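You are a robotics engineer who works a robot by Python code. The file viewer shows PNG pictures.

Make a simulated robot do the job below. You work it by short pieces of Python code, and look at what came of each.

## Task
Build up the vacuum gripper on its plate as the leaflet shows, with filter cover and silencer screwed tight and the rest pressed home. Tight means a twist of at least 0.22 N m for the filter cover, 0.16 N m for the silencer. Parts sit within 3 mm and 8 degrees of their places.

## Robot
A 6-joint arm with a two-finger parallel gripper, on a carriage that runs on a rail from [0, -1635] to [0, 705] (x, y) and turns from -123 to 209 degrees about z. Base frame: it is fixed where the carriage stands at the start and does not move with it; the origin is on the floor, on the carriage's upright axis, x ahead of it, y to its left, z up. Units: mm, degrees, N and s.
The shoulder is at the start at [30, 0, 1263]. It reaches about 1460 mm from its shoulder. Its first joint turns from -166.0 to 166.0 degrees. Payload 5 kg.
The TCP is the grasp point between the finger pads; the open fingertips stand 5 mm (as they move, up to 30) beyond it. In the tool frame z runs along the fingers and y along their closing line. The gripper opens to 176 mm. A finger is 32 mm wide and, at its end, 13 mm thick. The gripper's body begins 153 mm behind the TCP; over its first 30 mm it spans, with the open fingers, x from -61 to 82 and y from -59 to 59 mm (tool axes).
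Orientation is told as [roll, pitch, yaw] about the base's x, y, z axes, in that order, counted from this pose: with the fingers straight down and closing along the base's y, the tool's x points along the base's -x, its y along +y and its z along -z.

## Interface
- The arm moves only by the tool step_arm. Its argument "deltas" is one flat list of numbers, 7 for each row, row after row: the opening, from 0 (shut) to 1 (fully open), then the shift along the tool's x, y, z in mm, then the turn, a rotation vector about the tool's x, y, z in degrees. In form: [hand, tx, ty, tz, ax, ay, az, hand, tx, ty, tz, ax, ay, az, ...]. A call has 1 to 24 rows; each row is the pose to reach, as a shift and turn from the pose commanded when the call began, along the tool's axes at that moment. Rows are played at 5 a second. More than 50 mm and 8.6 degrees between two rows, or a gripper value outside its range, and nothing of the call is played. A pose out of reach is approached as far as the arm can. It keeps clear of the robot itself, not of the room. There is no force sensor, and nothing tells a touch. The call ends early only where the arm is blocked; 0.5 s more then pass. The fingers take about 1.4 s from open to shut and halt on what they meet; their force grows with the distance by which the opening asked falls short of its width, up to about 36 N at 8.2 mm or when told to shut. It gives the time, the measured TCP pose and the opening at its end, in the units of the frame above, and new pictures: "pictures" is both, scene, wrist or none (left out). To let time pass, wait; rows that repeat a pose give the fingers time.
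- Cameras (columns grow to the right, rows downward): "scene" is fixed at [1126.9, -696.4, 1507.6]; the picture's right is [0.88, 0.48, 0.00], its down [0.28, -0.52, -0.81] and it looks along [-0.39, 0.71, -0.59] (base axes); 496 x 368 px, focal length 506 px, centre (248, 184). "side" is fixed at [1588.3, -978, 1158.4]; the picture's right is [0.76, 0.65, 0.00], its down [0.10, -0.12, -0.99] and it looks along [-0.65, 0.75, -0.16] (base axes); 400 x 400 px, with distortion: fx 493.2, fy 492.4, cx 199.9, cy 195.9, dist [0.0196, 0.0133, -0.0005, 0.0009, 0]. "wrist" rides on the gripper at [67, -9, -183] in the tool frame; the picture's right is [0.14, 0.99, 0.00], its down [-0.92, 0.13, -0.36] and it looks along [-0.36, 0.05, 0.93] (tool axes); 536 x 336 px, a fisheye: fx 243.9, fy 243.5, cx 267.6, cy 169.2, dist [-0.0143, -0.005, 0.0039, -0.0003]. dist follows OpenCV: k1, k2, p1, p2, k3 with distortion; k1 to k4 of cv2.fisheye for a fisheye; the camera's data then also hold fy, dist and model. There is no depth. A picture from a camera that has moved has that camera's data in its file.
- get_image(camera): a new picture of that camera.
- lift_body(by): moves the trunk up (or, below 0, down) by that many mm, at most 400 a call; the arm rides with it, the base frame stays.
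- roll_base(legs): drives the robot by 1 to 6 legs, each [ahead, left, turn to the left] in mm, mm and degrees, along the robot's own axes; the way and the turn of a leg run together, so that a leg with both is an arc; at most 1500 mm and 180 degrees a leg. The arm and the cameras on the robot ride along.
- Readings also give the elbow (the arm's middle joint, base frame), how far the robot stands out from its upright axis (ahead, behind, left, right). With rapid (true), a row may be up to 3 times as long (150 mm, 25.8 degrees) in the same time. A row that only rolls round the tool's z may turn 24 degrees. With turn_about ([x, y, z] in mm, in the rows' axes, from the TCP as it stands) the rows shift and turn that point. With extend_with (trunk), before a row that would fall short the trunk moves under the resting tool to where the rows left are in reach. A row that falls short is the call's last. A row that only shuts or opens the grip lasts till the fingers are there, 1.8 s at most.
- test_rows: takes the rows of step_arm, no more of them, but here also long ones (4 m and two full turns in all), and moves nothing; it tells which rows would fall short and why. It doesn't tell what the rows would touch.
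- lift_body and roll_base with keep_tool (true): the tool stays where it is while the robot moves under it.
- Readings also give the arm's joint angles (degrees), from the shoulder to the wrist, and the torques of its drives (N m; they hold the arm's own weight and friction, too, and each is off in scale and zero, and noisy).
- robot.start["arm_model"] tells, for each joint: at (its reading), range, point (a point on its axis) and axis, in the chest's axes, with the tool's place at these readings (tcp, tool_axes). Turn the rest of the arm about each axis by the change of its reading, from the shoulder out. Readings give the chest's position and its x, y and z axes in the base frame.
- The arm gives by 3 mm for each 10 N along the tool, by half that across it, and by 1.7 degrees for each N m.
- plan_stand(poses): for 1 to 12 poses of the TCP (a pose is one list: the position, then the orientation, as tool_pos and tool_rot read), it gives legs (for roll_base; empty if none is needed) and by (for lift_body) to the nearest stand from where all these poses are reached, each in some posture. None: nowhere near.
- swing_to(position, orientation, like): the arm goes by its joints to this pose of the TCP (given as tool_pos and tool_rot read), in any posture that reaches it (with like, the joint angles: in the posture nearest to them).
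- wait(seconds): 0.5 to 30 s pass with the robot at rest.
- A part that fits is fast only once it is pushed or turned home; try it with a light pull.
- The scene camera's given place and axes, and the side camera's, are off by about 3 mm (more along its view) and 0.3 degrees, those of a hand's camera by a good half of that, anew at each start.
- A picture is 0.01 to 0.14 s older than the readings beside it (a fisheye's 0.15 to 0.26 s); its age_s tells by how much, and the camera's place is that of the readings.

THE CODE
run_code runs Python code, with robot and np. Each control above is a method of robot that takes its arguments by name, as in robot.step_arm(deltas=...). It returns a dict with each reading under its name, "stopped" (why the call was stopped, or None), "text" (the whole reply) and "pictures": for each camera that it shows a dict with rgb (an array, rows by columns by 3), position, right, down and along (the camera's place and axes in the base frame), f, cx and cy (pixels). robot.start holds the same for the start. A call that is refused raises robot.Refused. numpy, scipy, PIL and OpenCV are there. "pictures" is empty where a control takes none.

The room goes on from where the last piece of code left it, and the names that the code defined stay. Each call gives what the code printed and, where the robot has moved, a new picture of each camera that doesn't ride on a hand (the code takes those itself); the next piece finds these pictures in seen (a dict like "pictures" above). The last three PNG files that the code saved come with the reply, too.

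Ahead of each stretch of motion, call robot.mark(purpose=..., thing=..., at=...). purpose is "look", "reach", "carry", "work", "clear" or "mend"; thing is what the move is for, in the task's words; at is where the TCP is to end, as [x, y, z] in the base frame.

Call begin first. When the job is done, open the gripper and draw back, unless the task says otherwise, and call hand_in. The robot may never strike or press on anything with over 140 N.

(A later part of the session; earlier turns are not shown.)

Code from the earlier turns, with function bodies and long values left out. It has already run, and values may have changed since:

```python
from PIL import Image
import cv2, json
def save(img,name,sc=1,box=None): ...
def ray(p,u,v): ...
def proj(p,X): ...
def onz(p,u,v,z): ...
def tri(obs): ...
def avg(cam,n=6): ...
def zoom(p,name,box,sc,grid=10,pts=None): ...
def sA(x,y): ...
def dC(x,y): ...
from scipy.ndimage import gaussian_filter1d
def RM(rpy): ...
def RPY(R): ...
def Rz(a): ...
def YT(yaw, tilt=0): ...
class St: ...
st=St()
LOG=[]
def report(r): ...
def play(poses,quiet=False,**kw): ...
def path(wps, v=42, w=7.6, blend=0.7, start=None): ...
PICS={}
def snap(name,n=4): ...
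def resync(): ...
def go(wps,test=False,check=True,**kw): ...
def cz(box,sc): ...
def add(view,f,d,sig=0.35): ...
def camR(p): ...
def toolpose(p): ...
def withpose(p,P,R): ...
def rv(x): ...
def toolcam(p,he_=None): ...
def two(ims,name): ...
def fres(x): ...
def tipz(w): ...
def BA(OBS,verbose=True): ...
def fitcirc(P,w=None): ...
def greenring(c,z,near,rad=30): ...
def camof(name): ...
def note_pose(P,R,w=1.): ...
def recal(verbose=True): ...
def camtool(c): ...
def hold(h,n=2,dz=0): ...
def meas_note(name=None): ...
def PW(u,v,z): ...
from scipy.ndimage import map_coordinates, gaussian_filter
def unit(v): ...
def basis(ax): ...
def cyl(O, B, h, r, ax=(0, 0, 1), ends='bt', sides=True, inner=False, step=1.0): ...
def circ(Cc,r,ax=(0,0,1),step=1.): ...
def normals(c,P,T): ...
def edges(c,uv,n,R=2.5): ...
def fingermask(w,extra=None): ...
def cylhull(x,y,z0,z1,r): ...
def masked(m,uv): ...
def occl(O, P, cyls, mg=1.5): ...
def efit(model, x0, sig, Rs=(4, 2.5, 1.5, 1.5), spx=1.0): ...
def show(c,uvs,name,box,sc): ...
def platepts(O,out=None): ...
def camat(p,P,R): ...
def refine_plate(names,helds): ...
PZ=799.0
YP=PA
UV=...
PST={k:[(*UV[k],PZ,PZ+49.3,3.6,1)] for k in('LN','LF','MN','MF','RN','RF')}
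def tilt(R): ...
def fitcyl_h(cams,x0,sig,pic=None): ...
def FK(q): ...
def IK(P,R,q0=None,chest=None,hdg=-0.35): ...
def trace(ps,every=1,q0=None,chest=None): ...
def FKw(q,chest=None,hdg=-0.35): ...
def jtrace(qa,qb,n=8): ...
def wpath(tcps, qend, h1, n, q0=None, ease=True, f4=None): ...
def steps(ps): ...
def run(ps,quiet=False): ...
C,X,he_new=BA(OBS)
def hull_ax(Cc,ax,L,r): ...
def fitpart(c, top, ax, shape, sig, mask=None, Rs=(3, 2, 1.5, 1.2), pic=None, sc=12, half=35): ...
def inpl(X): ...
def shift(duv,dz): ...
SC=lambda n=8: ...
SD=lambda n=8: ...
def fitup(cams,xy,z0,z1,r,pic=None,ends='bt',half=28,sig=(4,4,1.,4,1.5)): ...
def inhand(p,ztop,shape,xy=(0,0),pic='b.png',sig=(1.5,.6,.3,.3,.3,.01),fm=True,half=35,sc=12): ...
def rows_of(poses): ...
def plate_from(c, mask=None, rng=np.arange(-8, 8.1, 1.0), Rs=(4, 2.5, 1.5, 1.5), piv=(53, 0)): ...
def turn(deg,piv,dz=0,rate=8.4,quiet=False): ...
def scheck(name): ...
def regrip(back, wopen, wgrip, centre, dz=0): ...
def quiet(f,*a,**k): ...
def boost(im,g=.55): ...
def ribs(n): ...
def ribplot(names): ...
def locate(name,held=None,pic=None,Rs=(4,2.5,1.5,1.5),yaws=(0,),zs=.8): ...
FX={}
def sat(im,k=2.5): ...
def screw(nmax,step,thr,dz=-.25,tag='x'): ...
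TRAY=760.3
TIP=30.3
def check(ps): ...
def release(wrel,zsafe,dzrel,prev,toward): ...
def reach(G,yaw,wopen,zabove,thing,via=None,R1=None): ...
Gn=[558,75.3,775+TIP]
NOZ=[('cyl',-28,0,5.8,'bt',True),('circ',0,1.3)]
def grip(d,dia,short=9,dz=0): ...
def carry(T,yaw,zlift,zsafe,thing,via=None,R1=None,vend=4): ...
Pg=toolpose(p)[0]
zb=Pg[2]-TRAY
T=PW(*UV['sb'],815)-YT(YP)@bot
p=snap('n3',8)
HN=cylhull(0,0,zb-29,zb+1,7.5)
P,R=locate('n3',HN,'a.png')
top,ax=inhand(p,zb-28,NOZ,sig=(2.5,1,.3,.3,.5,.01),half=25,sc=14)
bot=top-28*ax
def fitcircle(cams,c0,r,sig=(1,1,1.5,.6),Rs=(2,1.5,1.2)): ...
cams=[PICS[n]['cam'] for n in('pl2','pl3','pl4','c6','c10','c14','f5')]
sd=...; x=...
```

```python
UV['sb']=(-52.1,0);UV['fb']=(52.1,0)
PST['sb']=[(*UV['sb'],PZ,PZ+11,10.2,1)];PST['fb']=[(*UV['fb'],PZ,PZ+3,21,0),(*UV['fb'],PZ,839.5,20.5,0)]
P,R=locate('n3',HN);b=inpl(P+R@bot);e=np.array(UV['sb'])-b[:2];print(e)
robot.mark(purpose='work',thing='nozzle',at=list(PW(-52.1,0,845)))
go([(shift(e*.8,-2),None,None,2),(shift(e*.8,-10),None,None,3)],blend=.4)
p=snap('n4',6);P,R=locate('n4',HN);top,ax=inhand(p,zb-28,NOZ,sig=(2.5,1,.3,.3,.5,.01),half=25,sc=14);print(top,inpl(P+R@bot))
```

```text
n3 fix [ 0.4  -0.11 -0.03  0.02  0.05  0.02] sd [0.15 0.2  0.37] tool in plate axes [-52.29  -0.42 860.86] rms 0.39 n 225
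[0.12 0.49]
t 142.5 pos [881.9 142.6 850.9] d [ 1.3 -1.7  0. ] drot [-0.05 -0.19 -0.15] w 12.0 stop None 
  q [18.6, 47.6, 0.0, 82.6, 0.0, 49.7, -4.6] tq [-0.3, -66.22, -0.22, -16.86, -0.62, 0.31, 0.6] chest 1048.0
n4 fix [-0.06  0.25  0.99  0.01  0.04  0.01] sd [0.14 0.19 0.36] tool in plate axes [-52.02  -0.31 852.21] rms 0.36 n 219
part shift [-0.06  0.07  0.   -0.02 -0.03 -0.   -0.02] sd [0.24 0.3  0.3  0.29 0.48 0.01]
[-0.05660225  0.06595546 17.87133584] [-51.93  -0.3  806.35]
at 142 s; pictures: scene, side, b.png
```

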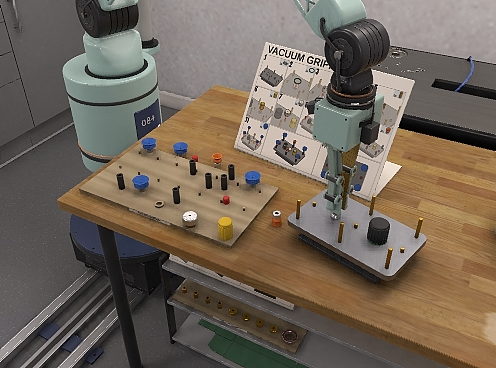

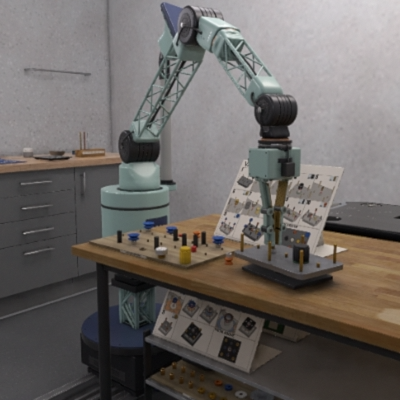

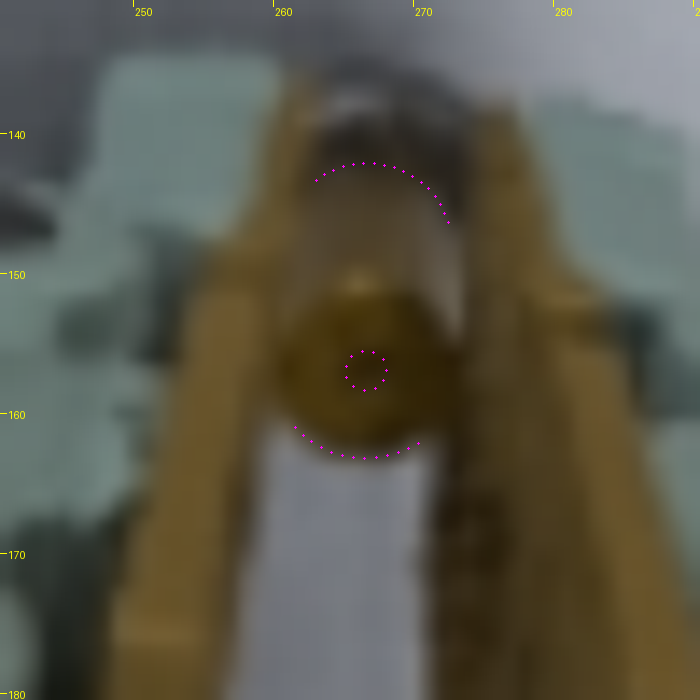

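```python
def press(dz,v=3.,e=(0,0)):
    T=shift(e,-dz);n=int(np.ceil(dz/v));p0=st.p.copy()
    return play([(p0+(T-p0)*i/n,st.R,st.h) for i in range(1,n+1)]+[(T,st.R,st.h)])
press(12.5)
p=snap('n5',6);P,R=locate('n5',HN,zs=1.2);top,ax=inhand(p,zb-28,NOZ,sig=(2.5,1,.3,.3,.5,.01),half=25,sc=14);print(top,inpl(P+R@bot),'cmd',st.p[2]-zb)
```

```text
t 143.7 pos [880.6 143.  843.1] d [ 0.  -1.3  4.7] drot [-0.15 -0.17 -0.15] w 12.0 stop None 
  q [18.5, 48.0, 0.0, 82.8, 0.0, 49.0, -4.5] tq [-1.54, -57.4, 1.04, -13.85, -0.44, -0.3, 0.45] chest 1048.1
n5 fix [ 0.08  1.31 -0.57  0.02  0.06  0.  ] sd [0.12 0.18 0.37] tool in plate axes [-52.38   0.32 843.14] rms 0.37 n 211
part shift [ 0.02  0.04 -0.   -0.01  0.03  0.    0.08] sd [0.24 0.37 0.3  0.3  0.47 0.01]
[ 0.02401475  0.04250053 17.86648999] [-52.28   0.22 797.28] cmd 792.5008312257951
at 144 s; pictures: scene, side, b.png
```

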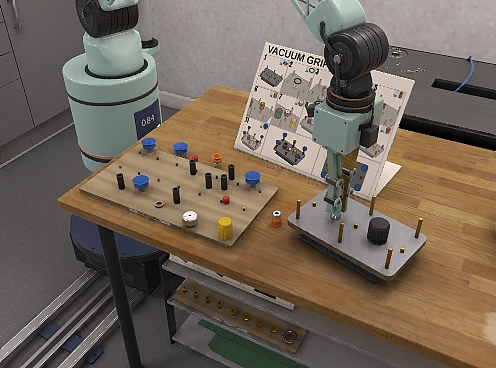

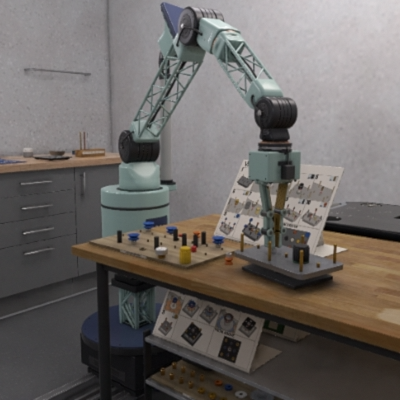

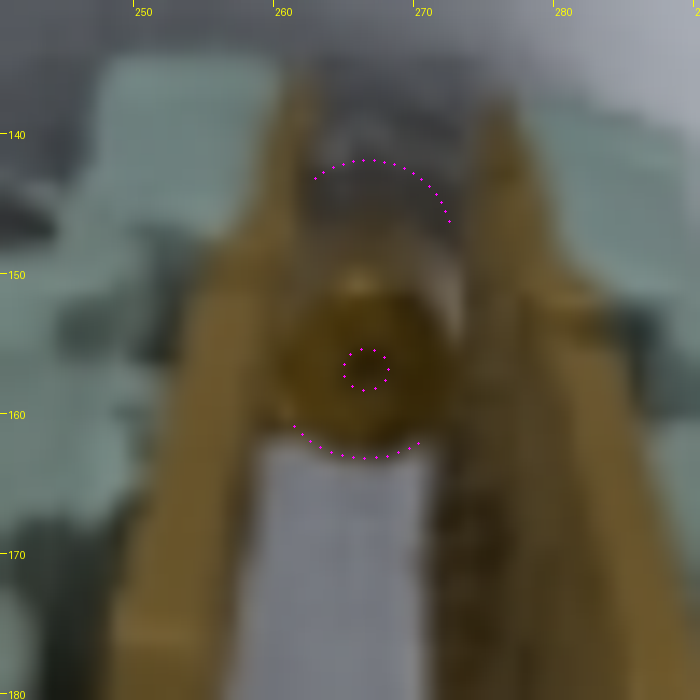

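```python
press(4,2)
p=snap('n6',6);P,R=locate('n6',HN,zs=1.2);top,ax=inhand(p,zb-28,NOZ,sig=(2.5,1,.3,.3,.5,.01),pic=None);print(top,inpl(P+R@bot),'cmd',st.p[2]-zb)
```

```text
t 144.4 pos [881.9 144.3 842.3] d [1.3 0.  7.9] drot [-0.12 -0.48 -0.15] w 12.0 stop None 
  q [18.6, 48.0, 0.0, 83.0, 0.1, 48.7, -4.6] tq [0.32, -50.41, 1.32, -10.34, -0.86, -0.18, 0.46] chest 1048.1
n6 fix [-0.31  0.36  0.04  0.    0.08 -0.01] sd [0.12 0.18 0.4 ] tool in plate axes [-52.33   0.26 842.82] rms 0.37 n 207
part shift [-0.11 -0.12 -0.   -0.01  0.03  0.    0.11] sd [0.31 0.44 0.3  0.3  0.5  0.01]
[-0.10541182 -0.12278756 17.86637536] [-52.05   0.24 796.95] cmd 788.5008312257951
at 144 s; pictures: scene, side
```

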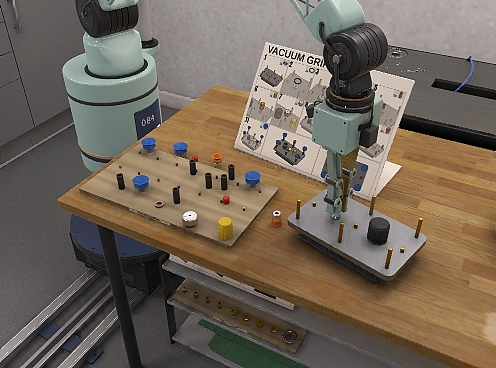

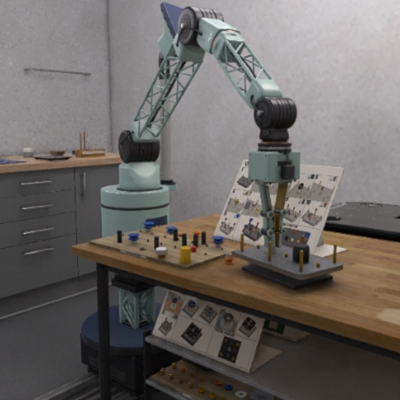

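```python
TRAY=761.0
Gy=[679.5,11.1,778+TIP]
release(26,897,8.5,'nozzle',Gy)
PST['sb']=[(*UV['sb'],PZ,PZ+11,10.2,0),(*UV['sb'],PZ+11,827,6,0)]
p=snap('y0',6);locate('y0');note_pose(*p['loc'],2);recal()
reach(Gy,55,48,862,'silencer')
p=snap('y1',6);meas_note('y1');recal()
SIL=[('cyl',-43,0,14.6,'bt',True)]
Pg=toolpose(p)[0];print(Pg)
top,ax=inhand(p,Pg[2]-803.5,SIL,sig=(2.5,2.5,.3,.3,.3,.01),half=32,sc=12);print(top)
def fixcam(c,skip=None):
    edges(c,np.zeros((1,2)),np.ones((1,2)));P,T,lab=platepts(c['position'])
    x,sdv,D=efit(lambda x,ref:[(withpose(c,c['position']+x[:3],camR(c)),P,T,1)],np.zeros(3),[3,3,3]);return withpose(c,c['position']+x[:3],camR(c))
sc=fixcam(SC(10));sd=fixcam(SD(10));ims=[]
for c in(sc,sd):
    u,v=proj(c,PW(-52.1,0,815)).astype(int);ims.append(show(c,proj(c,cyl(c['position'],PW(-52.1,0,811),16,6,inner=True)[0]),None,(u-12,v-14,u+12,v+14),24))
two(ims,'c.png')
```

```text
t 146.3 pos [874.9 138.9 897. ] d [ 1.  -0.9 -0. ] drot [-0.29  0.07 -0.15] w 25.9 stop None 
  q [18.8, 44.9, 0.0, 82.0, -0.4, 53.0, -4.6] tq [-1.6, -66.49, 1.13, -17.52, -0.41, 0.17, 0.37] chest 1048.0
y0 fix [ 0.7   1.66 -0.24  0.03  0.03  0.02] sd [0.21 0.26 0.42] tool in plate axes [-56.98  -5.24 896.36] rms 0.35 n 223
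recal [ 0.24 -0.   -0.19 -0.06  0.01 -0.02]
t 150.0 pos [679.4   9.4 808.6] d [-0.1 -1.7  0.3] drot [-0.14 -0.02 -0.1 ] w 48.0 stop None 
  q [32.8, 42.0, 0.0, 102.9, -0.2, 35.0, -88.0] tq [-1.3, -58.91, 1.95, -13.48, -0.43, 0.17, 0.55] chest 1048.0
recal [-0.03 -0.34 -0.01 -0.04 -0.01 -0.01]
[679.31239088   9.15188764 807.98144125]
part shift [-1.17  1.41 -0.02  0.01 -0.07 -0.    0.44] sd [0.19 0.12 0.3  0.23 0.27 0.01]
[-1.1665807   1.4145513   4.46440737]
at 150 s; pictures: scene, side, b.png, c.png
```

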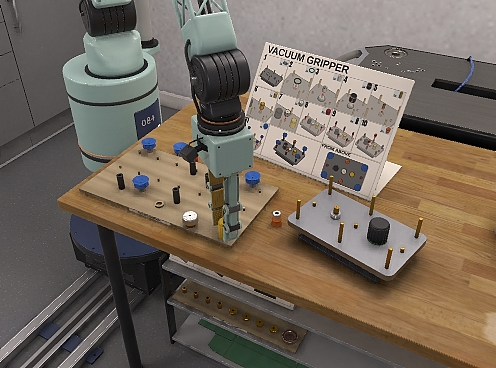

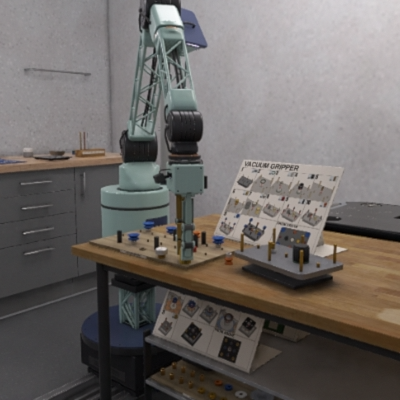

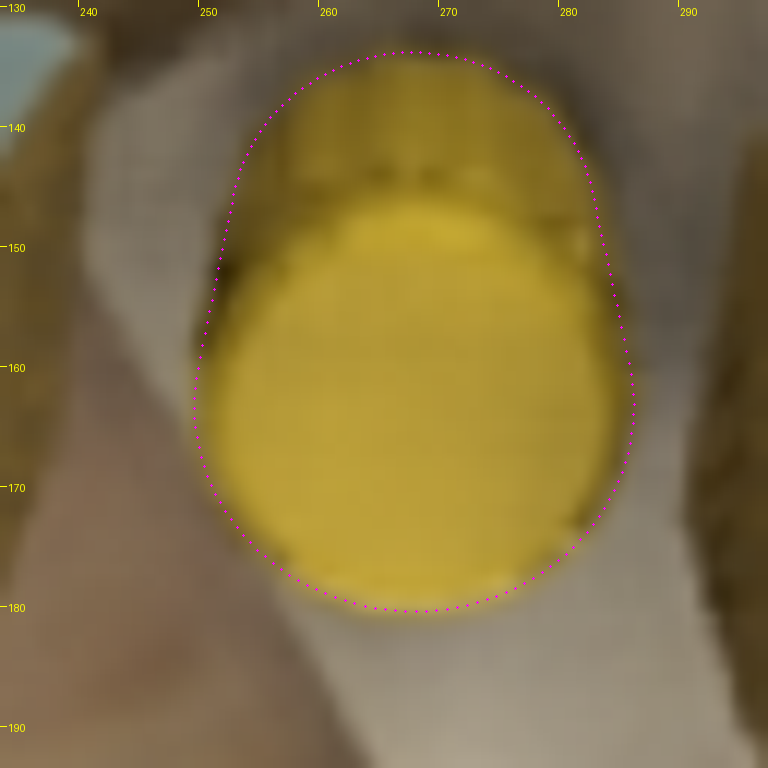

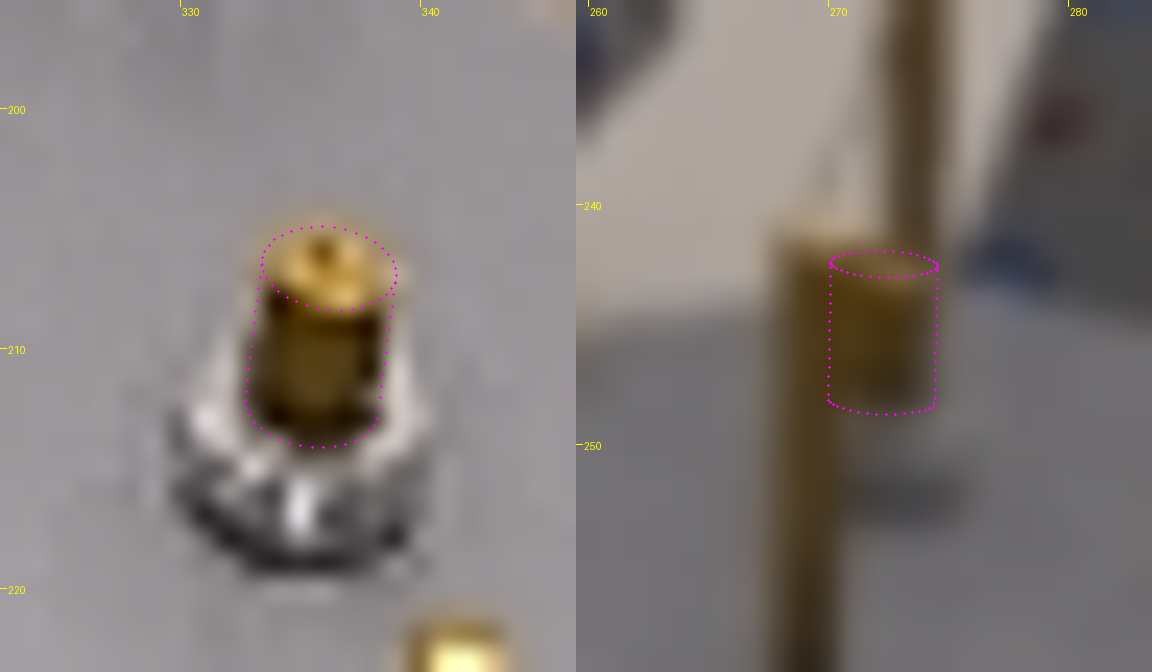

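```python
grip(top[:2],30,5.5)
p=snap('y2',6);Pg=toolpose(p)[0];zb=Pg[2]-TRAY;print(Pg,zb)
SIL=[('cyl',-42.5,0,14.9,'bt',True)]
top,ax=inhand(p,zb-42.5,SIL,sig=(2.5,1,.3,.2,.2,.01),pic=None);bot=top-42.5*ax;bot[1]=0.1;print(bot)
Y0=144;T=PW(*UV['sb'],815.5)-YT(Y0)@bot
carry(T,Y0,850,915,'silencer',via=[((715,35,912),YT(85),None)])
p=snap('y3',8);HS=cylhull(0,0,zb-45,zb+1,17)
P,R=locate('y3',HS,'a.png');top,ax=inhand(p,zb-42.5,SIL,sig=(2.5,1,.3,.2,.2,.01),half=32,sc=12);bot=top-42.5*ax;print(bot,inpl(P+R@bot))
```

```text
t 151.2 pos [678.7  11.2 809.2] d [-0.3 -1.3  0.9] drot [-0.1  -0.02 -0.09] w 31.4 stop None 
  q [32.7, 41.9, 0.0, 103.2, -0.3, 34.8, -87.8] tq [-0.64, -58.62, 0.63, -12.35, -0.54, 0.09, 0.54] chest 1048.0
[678.42807253  11.20684048 808.99344153] 47.9934415256148
part shift [ 0.21  0.22 -0.01 -0.02  0.02 -0.    0.24] sd [0.18 0.18 0.3  0.19 0.2  0.01]
[ 0.21841207  0.1        47.98066745]
t 155.6 pos [881.4 144.6 863.5] d [0.3 0.6 0. ] drot [-0.  0.  0.] w 31.4 stop None 
  q [18.5, 46.9, 0.0, 82.3, 0.0, 50.8, -163.0] tq [-2.05, -66.37, 1.73, -16.88, -0.52, 0.17, 0.46] chest 1048.0
y3 fix [-0.67  0.32 -0.06 -0.01  0.01  0.05] sd [0.17 0.2  0.32] tool in plate axes [-53.19   0.32 863.55] rms 0.35 n 269
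part shift [ 0.36  0.2   0.   -0.05 -0.02 -0.    0.15] sd [0.17 0.14 0.3  0.18 0.2  0.01]
[ 0.34963345  0.23241995 47.99400475] [-52.92   0.01 815.55]
at 156 s; pictures: scene, side, a.png, b.png
```

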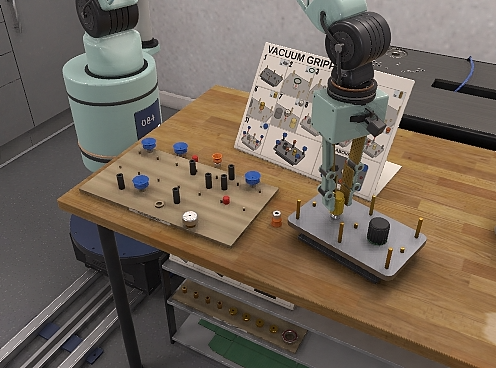

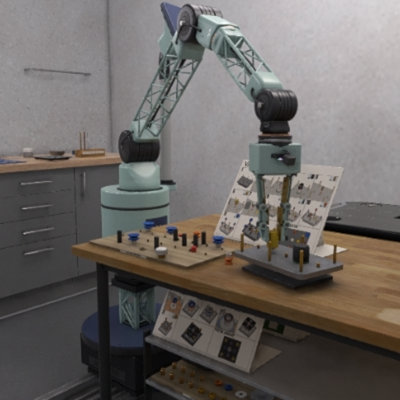

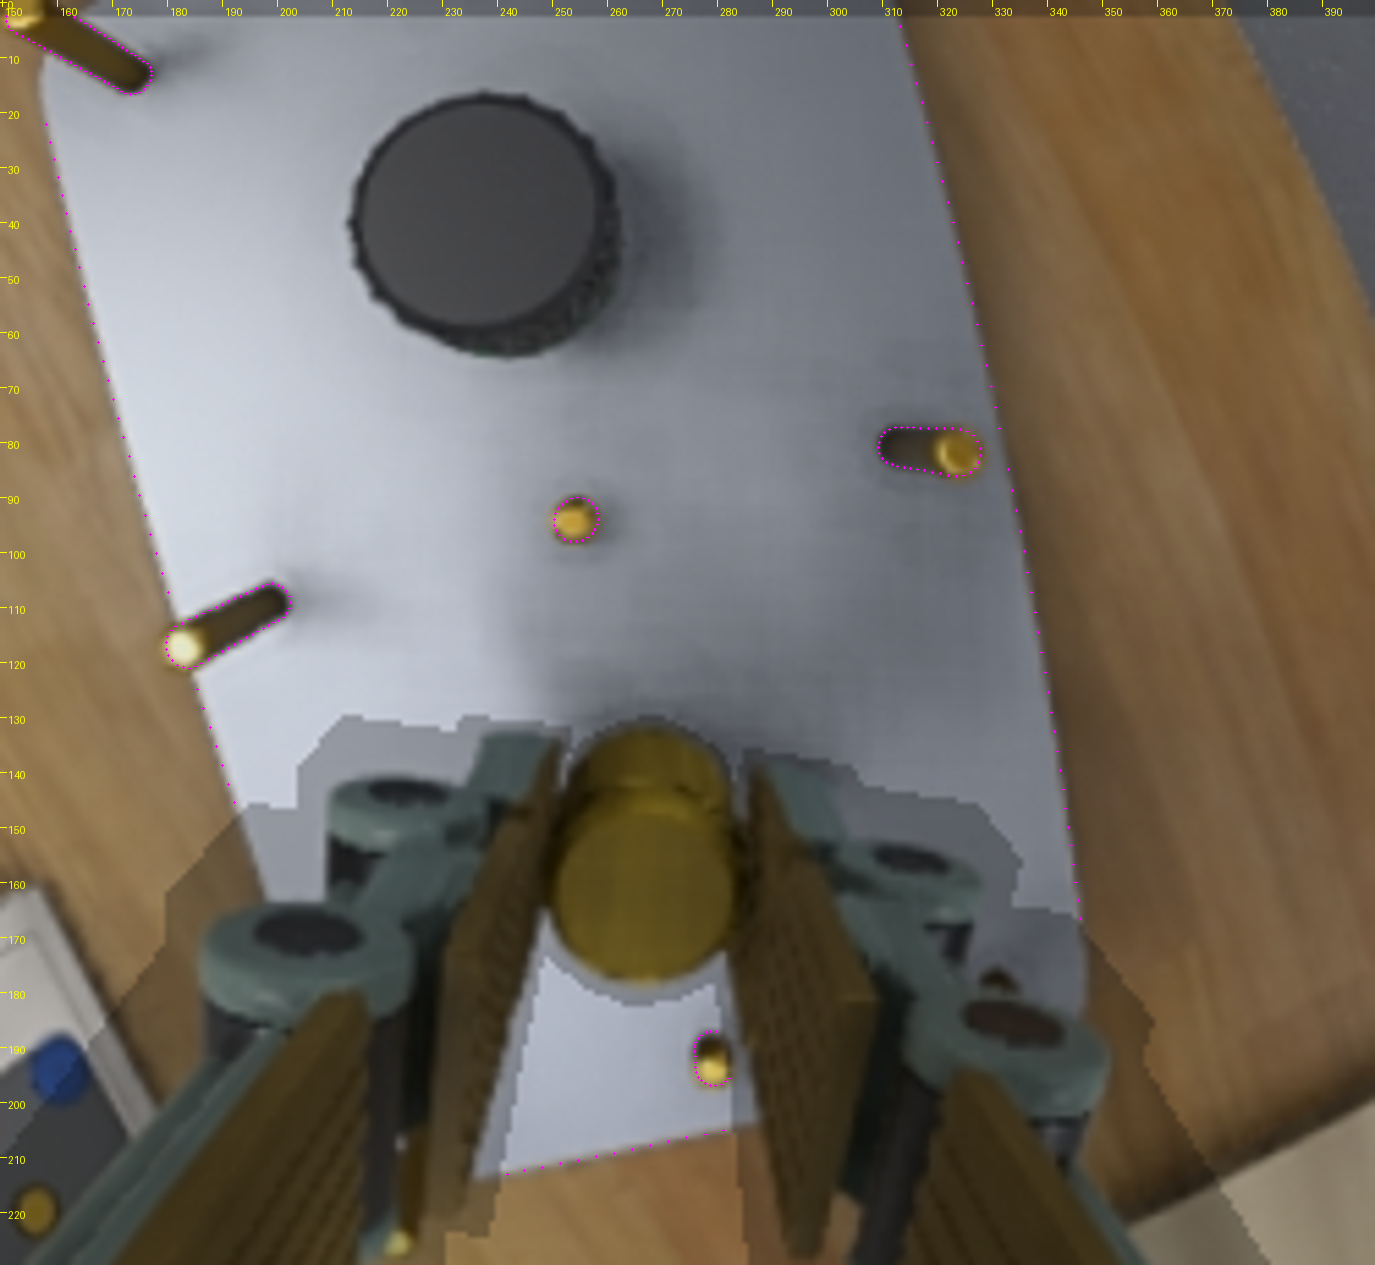

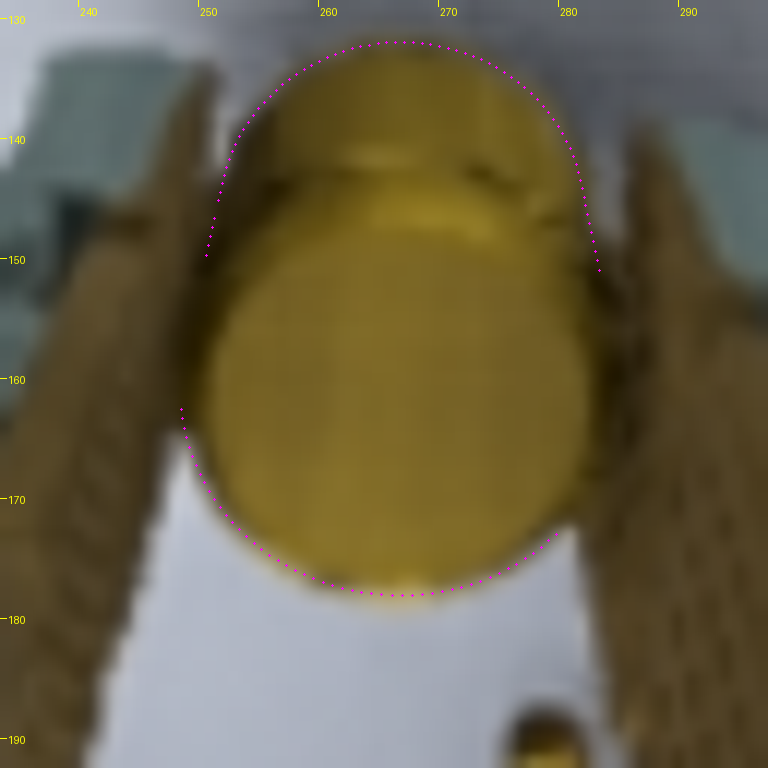

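```python
b=inpl(P+R@bot);e=np.array(UV['sb'])-b[:2]
robot.mark(purpose='work',thing='silencer',at=list(PW(-52.1,0,847)))
go([(shift(e*.85,-2.5),None,None,2.5),(shift(e*.85,-14.5),None,None,3.5)],blend=.4)
p=snap('y4',6);P,R=locate('y4',HS,zs=1.2);top,ax=inhand(p,zb-42.5,SIL,sig=(2.5,1,.3,.2,.2,.01),pic=None);print(top,inpl(P+R@bot),'cmd',inpl(st.p+st.R@bot))
```

```text
t 157.0 pos [881.7 144.1 850.6] d [-0.1  0.3  1.6] drot [-0.14 -0.02 -0.  ] w 31.4 stop None 
  q [18.4, 47.6, 0.0, 82.5, -0.2, 49.9, -162.8] tq [-4.1, -62.19, 1.81, -15.15, 0.05, 0.31, 0.36] chest 1048.1
y4 fix [-0.42  0.07  0.08  0.   -0.02  0.01] sd [0.15 0.17 0.3 ] tool in plate axes [-52.69   0.42 851.23] rms 0.34 n 260
part shift [ 0.49  0.2   0.01  0.04 -0.03 -0.    0.07] sd [0.17 0.16 0.3  0.19 0.2  0.01]
[0.49046642 0.19504988 5.49903489] [-52.39  -0.02 803.24] cmd [-51.33  -0.18 800.99]
at 157 s; pictures: scene, side
```

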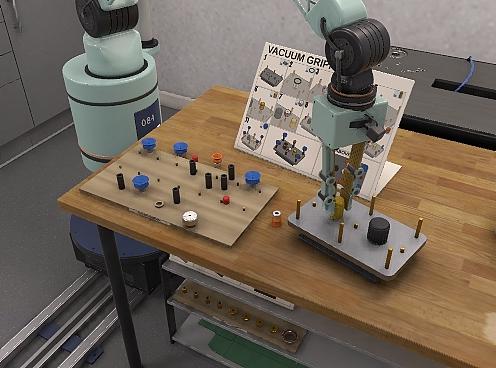

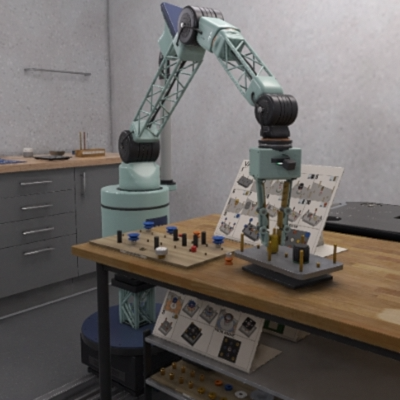

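```python
def roll(deg,rate=20,pre=None):
    n=int(np.ceil(deg/rate+.5));w=np.ones(n);w[-1]=.5;u=np.cumsum(w)/w.sum();p0=st.p.copy() if pre is None else pre
    ps=([] if pre is None else [(p0,st.R,st.h)])+[(p0,Rz(-deg*f)@st.R,st.h) for f in u]
    assert st.last['joint angles'][6]+deg<171.5
    r=play(ps,quiet=True);tq=r['joint torques'][6];lag=(r['tool_rot'][2]-RPY(st.R)[2]+180)%360-180
    nm='s'+str(round(r['clock']));FX[nm]=(SC(3),SD(3));snap(nm,3)
    pc,pa=quiet(plate_from,FX[nm][0],rng=np.arange(-10,3,1.))
    print(nm,'J6',r['joint angles'][6],'tq',tq,'lag',round(lag,2),'z',r['tool_pos'][2],'cmd z',st.p[2].round(1),'w',r['grip_width'],'plate',pc[:2].round(1),round(pa,2),r['stopped'],r['joint torques'][:6])
    return tq,lag,pa
tq,lag,pa=roll(220,pre=shift((.25,-.1),-.8))
if tq<.62 and abs(pa+14.35)<.6: roll(112)
```

```text
s160 J6 57.3 tq 0.33 lag -0.2 z 848.9 cmd z 848.2 w 31.4 plate [932.9 128.2] -14.32 None [-0.86, -63.41, 1.98, -15.57, -0.21, -0.39]
s162 J6 169.5 tq 0.46 lag -0.3 z 850.5 cmd z 848.2 w 31.4 plate [933.  128.2] -14.37 None [-1.69, -64.55, -0.84, -16.92, -0.4, -0.22]
at 162 s; pictures: scene, side
```

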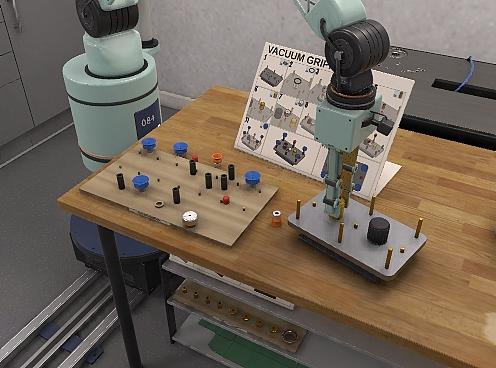

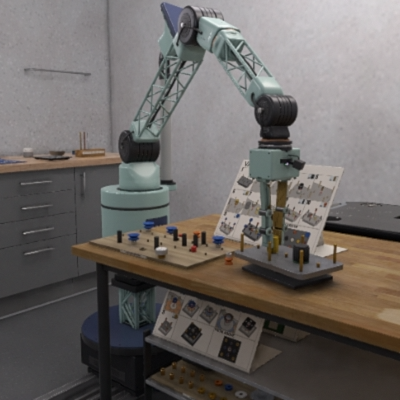

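```python
regrip(332,43,25.3,st.p+[0,0,1.4])
tq,lag,pa=roll(180,pre=shift((0,0),-.9))
if tq<.62 and abs(pa+14.35)<.6: tq,lag,pa=roll(80)
if tq<.62 and abs(pa+14.35)<.6: tq,lag,pa=roll(72)
```

```text
t 168.2 pos [881.8 142.7 848.8] d [-0.2 -0.9 -0.8] drot [-0.06 -0.08  0.1 ] w 30.9 stop None 
  q [18.6, 47.8, 0.0, 82.3, 0.1, 49.9, -163.1] tq [-2.07, -66.75, -0.07, -16.52, -0.52, 0.2, 0.45] chest 1048.0
s171 J6 17.0 tq 0.46 lag 0.2 z 848.6 cmd z 848.7 w 30.9 plate [932.9 128.3] -14.35 None [1.68, -68.43, 0.68, -19.54, -0.69, -0.55]
s172 J6 97.3 tq 0.22 lag -0.3 z 848.3 cmd z 848.7 w 30.9 plate [932.9 128.2] -14.28 None [1.41, -68.7, 1.22, -19.62, -1.18, -0.45]
s174 J6 168.9 tq 0.37 lag 0.0 z 847.4 cmd z 848.7 w 30.9 plate [933.  128.2] -14.36 None [-0.65, -72.54, 2.22, -19.1, -0.33, 0.09]
at 174 s; pictures: scene, side
```

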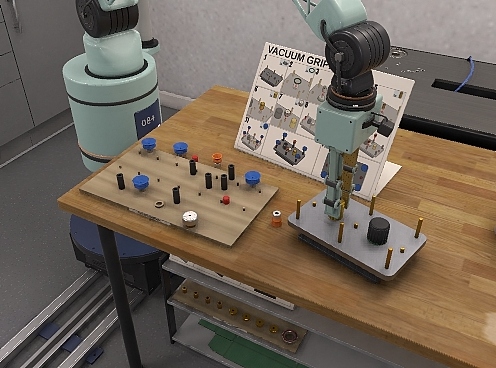

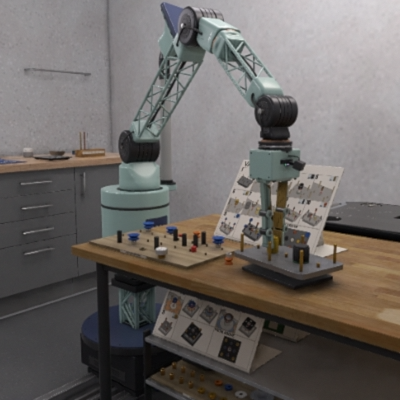

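```python
regrip(332,43,25.0,st.p+[0,0,0.0])
tq,lag,pa=roll(120,pre=shift((0,0),-1.2))
for a in(70,55,45,42):
    if tq<.62 and lag<.55 and abs(pa+14.35)<.6: tq,lag,pa=roll(a)
```

```text
t 180.7 pos [881.8 143.2 849.4] d [-0.2 -0.4  0.7] drot [ 0.16 -0.12 -0.  ] w 30.7 stop None 
  q [18.6, 47.8, 0.0, 82.3, 0.1, 50.0, -163.0] tq [-1.77, -63.78, 1.65, -16.71, -0.53, 0.05, 0.23] chest 1048.1
s183 J6 -42.6 tq 0.37 lag -0.0 z 849.1 cmd z 847.5 w 30.7 plate [933.  128.4] -14.48 None [-2.52, -65.73, 1.44, -17.42, 0.39, -0.79]
s184 J6 27.3 tq 0.35 lag -0.1 z 849.0 cmd z 847.5 w 30.7 plate [933.  128.3] -14.37 None [-1.71, -66.12, 1.86, -18.74, 0.1, -1.89]
s185 J6 82.3 tq 0.25 lag 0.1 z 848.7 cmd z 847.5 w 30.7 plate [933.  128.2] -14.32 None [1.37, -63.27, 0.86, -16.83, -1.35, -0.9]
s186 J6 127.1 tq 0.32 lag 0.1 z 848.5 cmd z 847.5 w 30.7 plate [933.  128.3] -14.44 None [1.6, -64.54, 1.51, -16.63, -0.85, -0.13]
s187 J6 169.2 tq 0.36 lag -0.1 z 849.0 cmd z 847.5 w 30.7 plate [933.  128.2] -14.33 None [-0.99, -64.5, 1.76, -16.4, -0.48, 0.46]
at 187 s; pictures: scene, side
```

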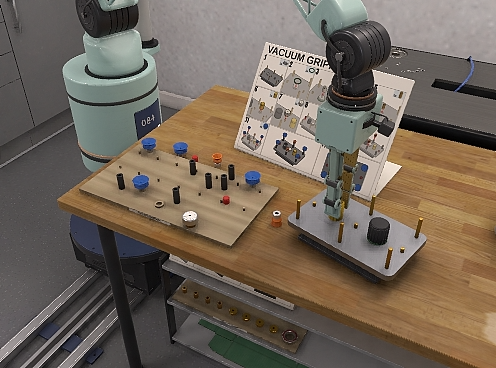

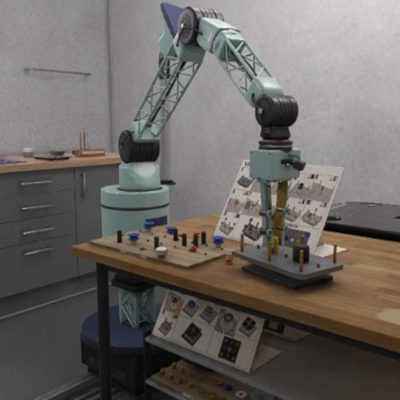

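```python
regrip(260,43,23.5,st.p+[0,0,0.8])
tq,lag,pa=roll(45,pre=shift((0,0),-.6))
for a in(40,30,30,30,30,28,26):
    if tq<.66 and lag<.6 and abs(pa+14.35)<.6: tq,lag,pa=roll(a)
```

```text
t 192.1 pos [881.8 142.5 849.3] d [-0.2 -1.1  1. ] drot [ 0.06 -0.13  0.1 ] w 31.1 stop None 
  q [18.6, 47.7, 0.0, 82.6, 0.2, 49.6, -91.1] tq [-1.42, -67.21, 1.57, -16.97, -0.44, 0.21, 0.52] chest 1048.0
s193 J6 -45.8 tq 0.27 lag -0.2 z 849.1 cmd z 847.7 w 31.1 plate [933.  128.4] -14.43 None [-1.09, -63.96, 1.08, -16.5, -1.07, -0.14]
s194 J6 -6.1 tq 0.62 lag 0.3 z 848.8 cmd z 847.7 w 31.6 plate [933.  128.3] -14.39 None [0.88, -63.49, 0.8, -16.81, -0.46, 0.18]
s195 J6 23.9 tq 0.43 lag 0.5 z 848.8 cmd z 847.7 w 31.6 plate [933.  128.3] -14.37 None [-3.89, -67.7, 1.1, -17.41, 0.13, -0.68]
s196 J6 53.5 tq 0.71 lag 0.4 z 848.7 cmd z 847.7 w 31.6 plate [933.  128.3] -14.37 None [-1.85, -66.71, 1.44, -17.5, -0.22, 0.18]
at 196 s; pictures: scene, side
```

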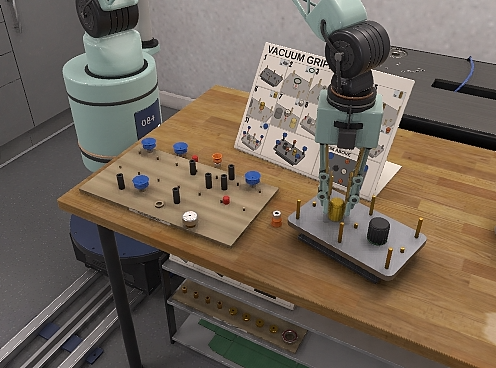

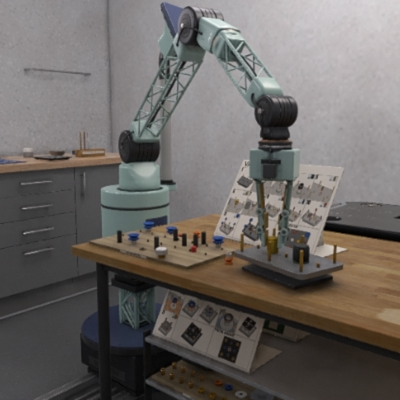

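```python
st.h=17/176
tq,lag,pa=roll(25,rate=10,pre=st.p.copy())
def ribs(n,r=15.2,z0=18,z1=44):
    p=PICS[n];tc=toolcam(p);t=np.radians(np.arange(-70,70.1,.5));out=0;zs=np.arange(z0,z1,1.)
    for z in zs:
        uv=proj(tc,np.c_[.1+r*np.cos(t),r*np.sin(t),np.full(len(t),z)])
        out=out+map_coordinates(p['rgb'].astype(float).mean(2),[uv[:,1],uv[:,0]],order=3)
    out/=len(zs);return np.degrees(t),out-gaussian_filter1d(out,20)
names=['s193','s194','s195','s196',list(PICS)[-1]];ribplot(names)
two([zoom(PICS[n],None,(250,126,284,160),9) for n in names],'b.png')
```

```text
s197 J6 78.4 tq 0.56 lag 0.9 z 848.5 cmd z 847.7 w 31.1 plate [933.  128.1] -14.31 None [-0.85, -68.02, 0.93, -16.61, 0.07, -0.39]
at 197 s; pictures: scene, side, a.png, b.png
```

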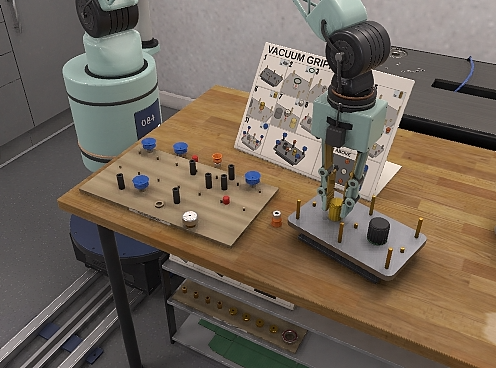

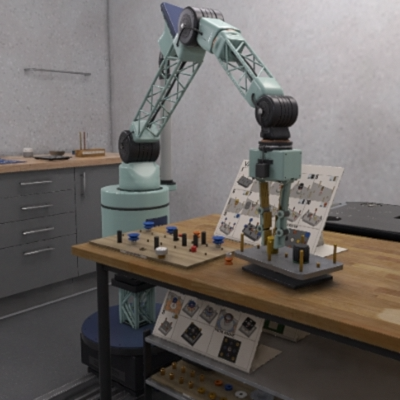

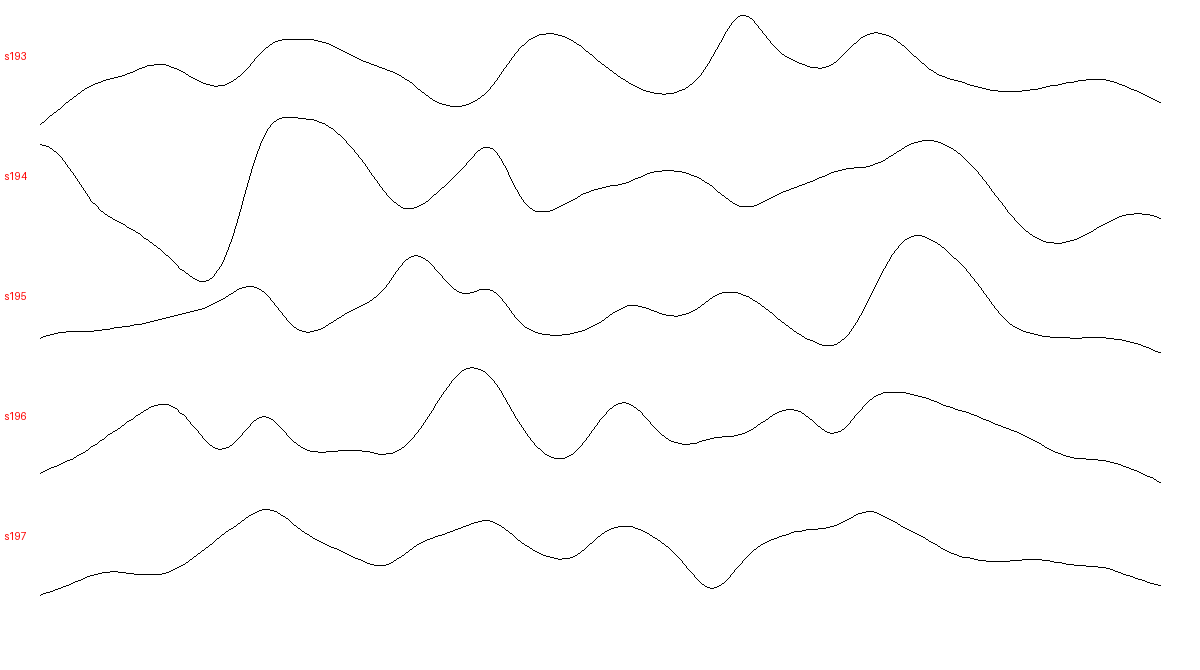

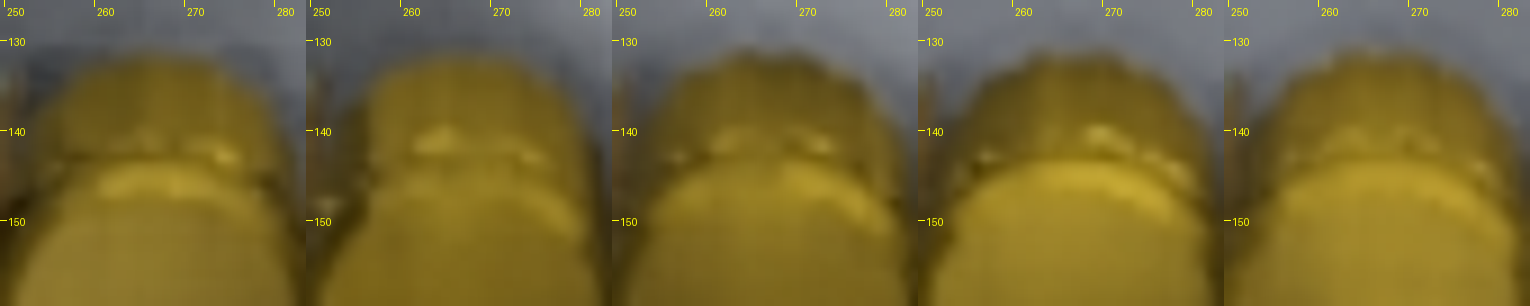

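```python
idle=[l[3]['joint torques'][6] for l in LOG[:30]];print(np.mean(idle).round(3),np.std(idle).round(3))
tqs=[st.last['joint torques'][6]]
for i in range(4):
    r=robot.wait(seconds=0.5);tqs.append(r['joint torques'][6])
print(tqs,np.mean(tqs)-np.mean(idle),r['tool_rot'],RPY(st.R))
p=snap('y9',6);P,R=locate('y9',HS,yaws=(0,.01));print(RPY(R))
```

```text
0.389 0.108
[0.56, 0.5, 0.85, 0.91, 0.81] 0.33733333333333343 [-0.2, -0.1, -97.1] [  0.   0. -98.]
y9 fix [-0.2   0.62 -1.46  0.02  0.04 -0.08] sd [0.2  0.14 0.35] tool in plate axes [-52.11  -0.33 847.4 ] rms 0.34 n 334
[ -0.32048172  -0.15559961 -97.21285233]
at 199 s; pictures: scene, side
```

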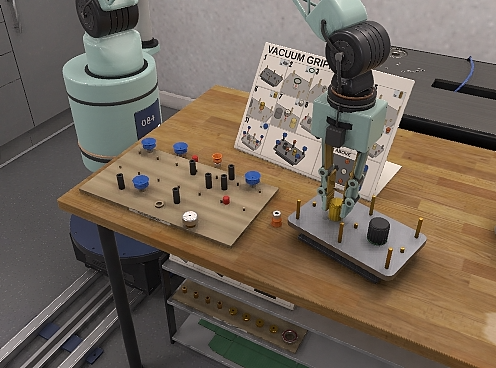

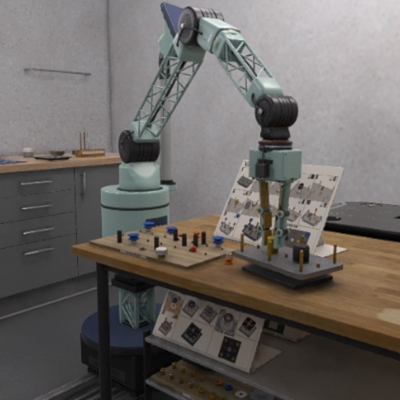

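```python
# leaflet panel 'FROM ABOVE' in 3D, then a rectified mean of its gauge over all hand views that show it
lf=lambda x,y:(535-(x/3-.5),335-(y/3-.5))
bl={'TL':(lf(934,751),(330,156.2)),'TR':(lf(1124,764),(363.8,167)),'BL':(lf(915,851),(323,173.4)),'BR':(lf(1101,858),(356.6,186.3))}
B3={k:tri([(C['leaf'],*a),(C['scene'],*b)])[0] for k,(a,b) in bl.items()}
o=np.mean(list(B3.values()),0);ex=(B3['TR']+B3['BR']-B3['TL']-B3['BL'])/2/220;ey=(B3['TL']+B3['TR']-B3['BL']-B3['BR'])/2/120;print(o,np.linalg.norm(ex),np.linalg.norm(ey),ex@ey)
gx,gy=np.meshgrid(np.arange(-140,140.1,.5),np.arange(90,-90.1,-.5));G3=o+gx[...,None]*ex+gy[...,None]*ey
def rect(c):
    uv=proj(c,G3.reshape(-1,3)).reshape(*gx.shape,2).astype(np.float32);return cv2.remap(c['rgb'],uv[...,0],uv[...,1],cv2.INTER_CUBIC)
cand=[]
for n,p in PICS.items():
    c=p.get('cam') or camof(n);uv=proj(c,o[None])[0];dist=np.linalg.norm(o-c['position']);cosv=abs(unit(np.cross(ex,ey))@unit(o-c['position']))
    if not masked(fingermask(p['w']),uv[None])[0] and dist<420 and cosv>.55: cand.append((dist/cosv**.5,n,c))
cand.sort(key=lambda a:a[0]);print([(round(a),n) for a,n,c in cand])
ims=[rect(c) for a,n,c in cand[:12]]
o_=Image.new('RGB',(4*400,3*260))
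for i,m in enumerate(ims): o_.paste(Image.fromarray(m).resize((400,257)),(400*(i%4),260*(i//4)))
o_.save('a.png')
```

```text
[834.77881549 330.03082504 791.95540616] 0.4280882790048652 0.4115748325366454 0.00445178045654273
[(294, 's184'), (295, 's195'), (298, 's171'), (302, 'n6'), (302, 'n5'), (309, 's194'), (311, 'n4'), (319, 'n3'), (327, 'pl3'), (330, 's186'), (332, 's183'), (334, 's193'), (341, 'pl2'), (346, 'x114'), (355, 's174'), (355, 'y0'), (357, 's162'), (357, 's187'), (360, 'x128'), (366, 'c14'), (366, 'c10'), (373, 'x112'), (373, 'leaf'), (382, 'c19'), (386, 'pl1'), (387, 'x118'), (396, 'x111'), (398, 'c7'), (425, 'f8'), (425, 'f7'), (425, 'x119'), (432, 'f6'), (436, 'f5'), (437, 'c8'), (450, 'c12'), (451, 'x121'), (455, 'c15'), (455, 'c13'), (456, 'c16'), (458, 'c9')]
at 199 s; pictures: a.png
```

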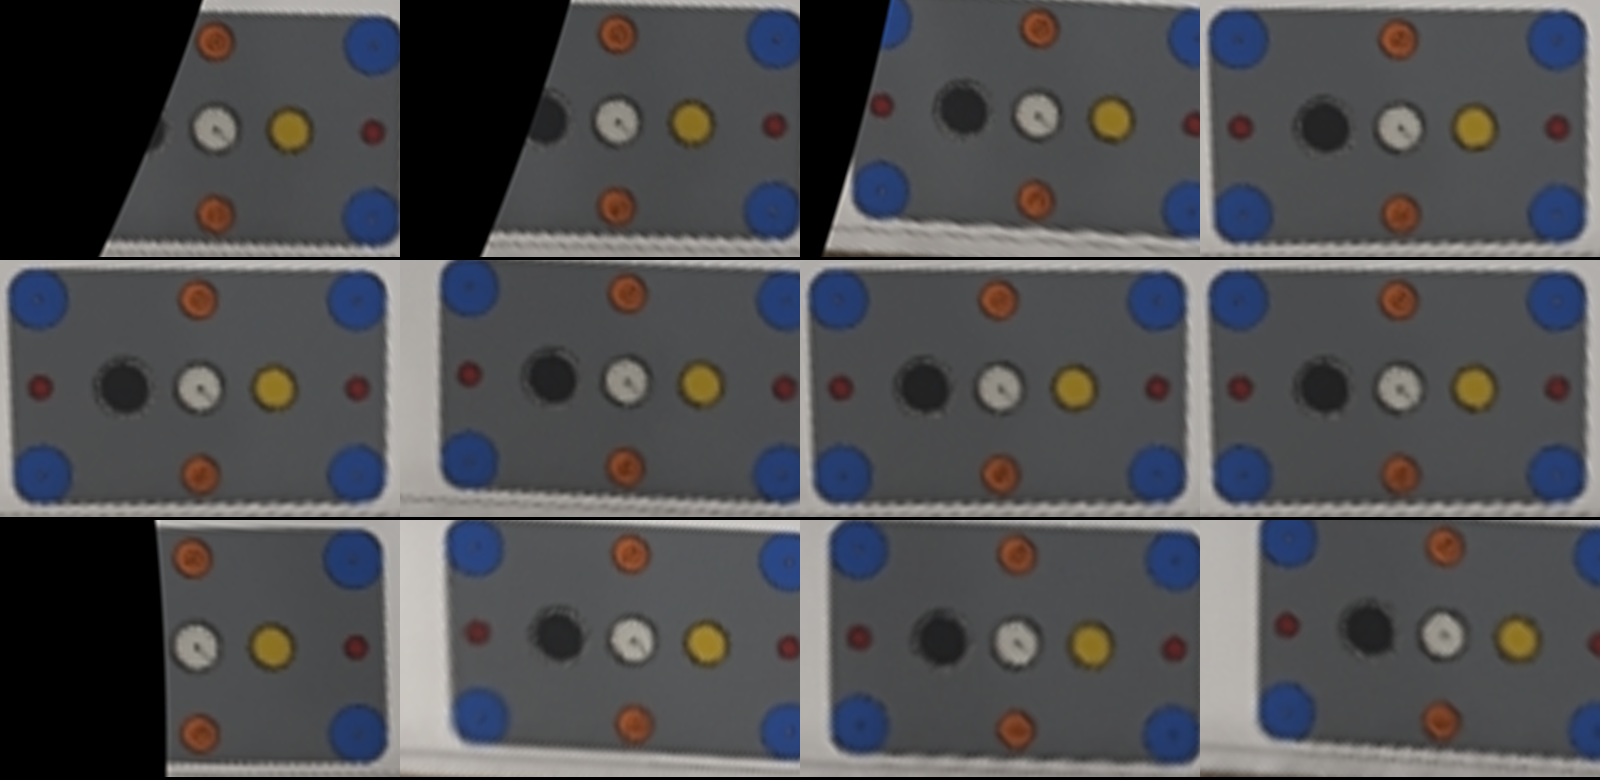

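```python
def needle(img,cx,cy,r0,r1):
    g=img.astype(float).mean(2);t=np.radians(np.arange(0,360,1.));rr=np.linspace(r0,r1,12)
    pr=np.mean([map_coordinates(g,[cy-r*np.sin(t),cx+r*np.cos(t)],order=1) for r in rr],0);pr=gaussian_filter1d(pr,5,mode='wrap')-gaussian_filter1d(pr,30,mode='wrap');return int(np.argmin(pr))
acc=[]
for a,n,c in cand:
    if n not in('n6','n5','n4','n3','pl3','pl2','y0','c14','c10','leaf','c19','pl1','f5','f6','f7'): continue
    m=rect(c);g=m.astype(float).min(2);sub=np.clip(g[140:220,240:320]-115,0,30);yy,xx=np.mgrid[140:220,240:320]
    sub=cv2.morphologyEx(sub,cv2.MORPH_CLOSE,np.ones((15,15)));cx,cy=(xx*sub).sum()/sub.sum(),(yy*sub).sum()/sub.sum()
    acc.append(cv2.getRectSubPix(m,(81,81),(cx,cy)).astype(float));print(n,needle(m,cx,cy,10,22),end='; ')
M=np.mean(acc,0);print('mean',needle(M,40,40,10,22))
ims=[zoom(M.astype(np.uint8),None,(0,0,81,81),5,0)]
for n,c in(('ring1',C['ring1']),('ring2',C['ring2']),('a',C['a']),('n1',camof('n1')),('y2',camof('y2'))):
    a,b=np.meshgrid(np.arange(-20,20.1,.25),np.arange(20,-20.1,-.25));Q=np.stack([X['gauge'][0]+a,X['gauge'][1]+b,np.full_like(a,787.5)],-1)
    uv=proj(c,Q.reshape(-1,3)).reshape(*a.shape,2).astype(np.float32);m=cv2.remap(c['rgb'],uv[...,0],uv[...,1],cv2.INTER_CUBIC)
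    g=gaussian_filter(m.astype(float).mean(2),2)[60:100,60:100];j=np.unravel_index(np.argmin(g),g.shape);print(n,needle(m,60+j[1],60+j[0],14,40),j)
    ims.append(zoom(m,None,(0,0,161,161),1.5,0))
two(ims,'a.png')
ga=fitup([C['ring1'],C['f1'],C['scene'],C['side']],X['gauge'],773,788.5,16.5,'b.png',half=26,sig=(3,3,3,3,1.5))
```

```text
n6 312; n5 313; n4 316; n3 318; pl3 316; pl2 316; y0 316; c14 317; c10 314; leaf 318; c19 322; pl1 320; f7 317; f6 317; f5 319; mean 316
ring1 223 (np.int64(17), np.int64(22))
ring2 222 (np.int64(14), np.int64(27))
a 224 (np.int64(19), np.int64(21))
n1 94 (np.int64(2), np.int64(39))
y2 224 (np.int64(18), np.int64(15))
[589.65   6.05 770.91 788.16  15.84] [0.21 0.19 0.29 0.24 0.19]
at 199 s; pictures: a.png, b.png
```

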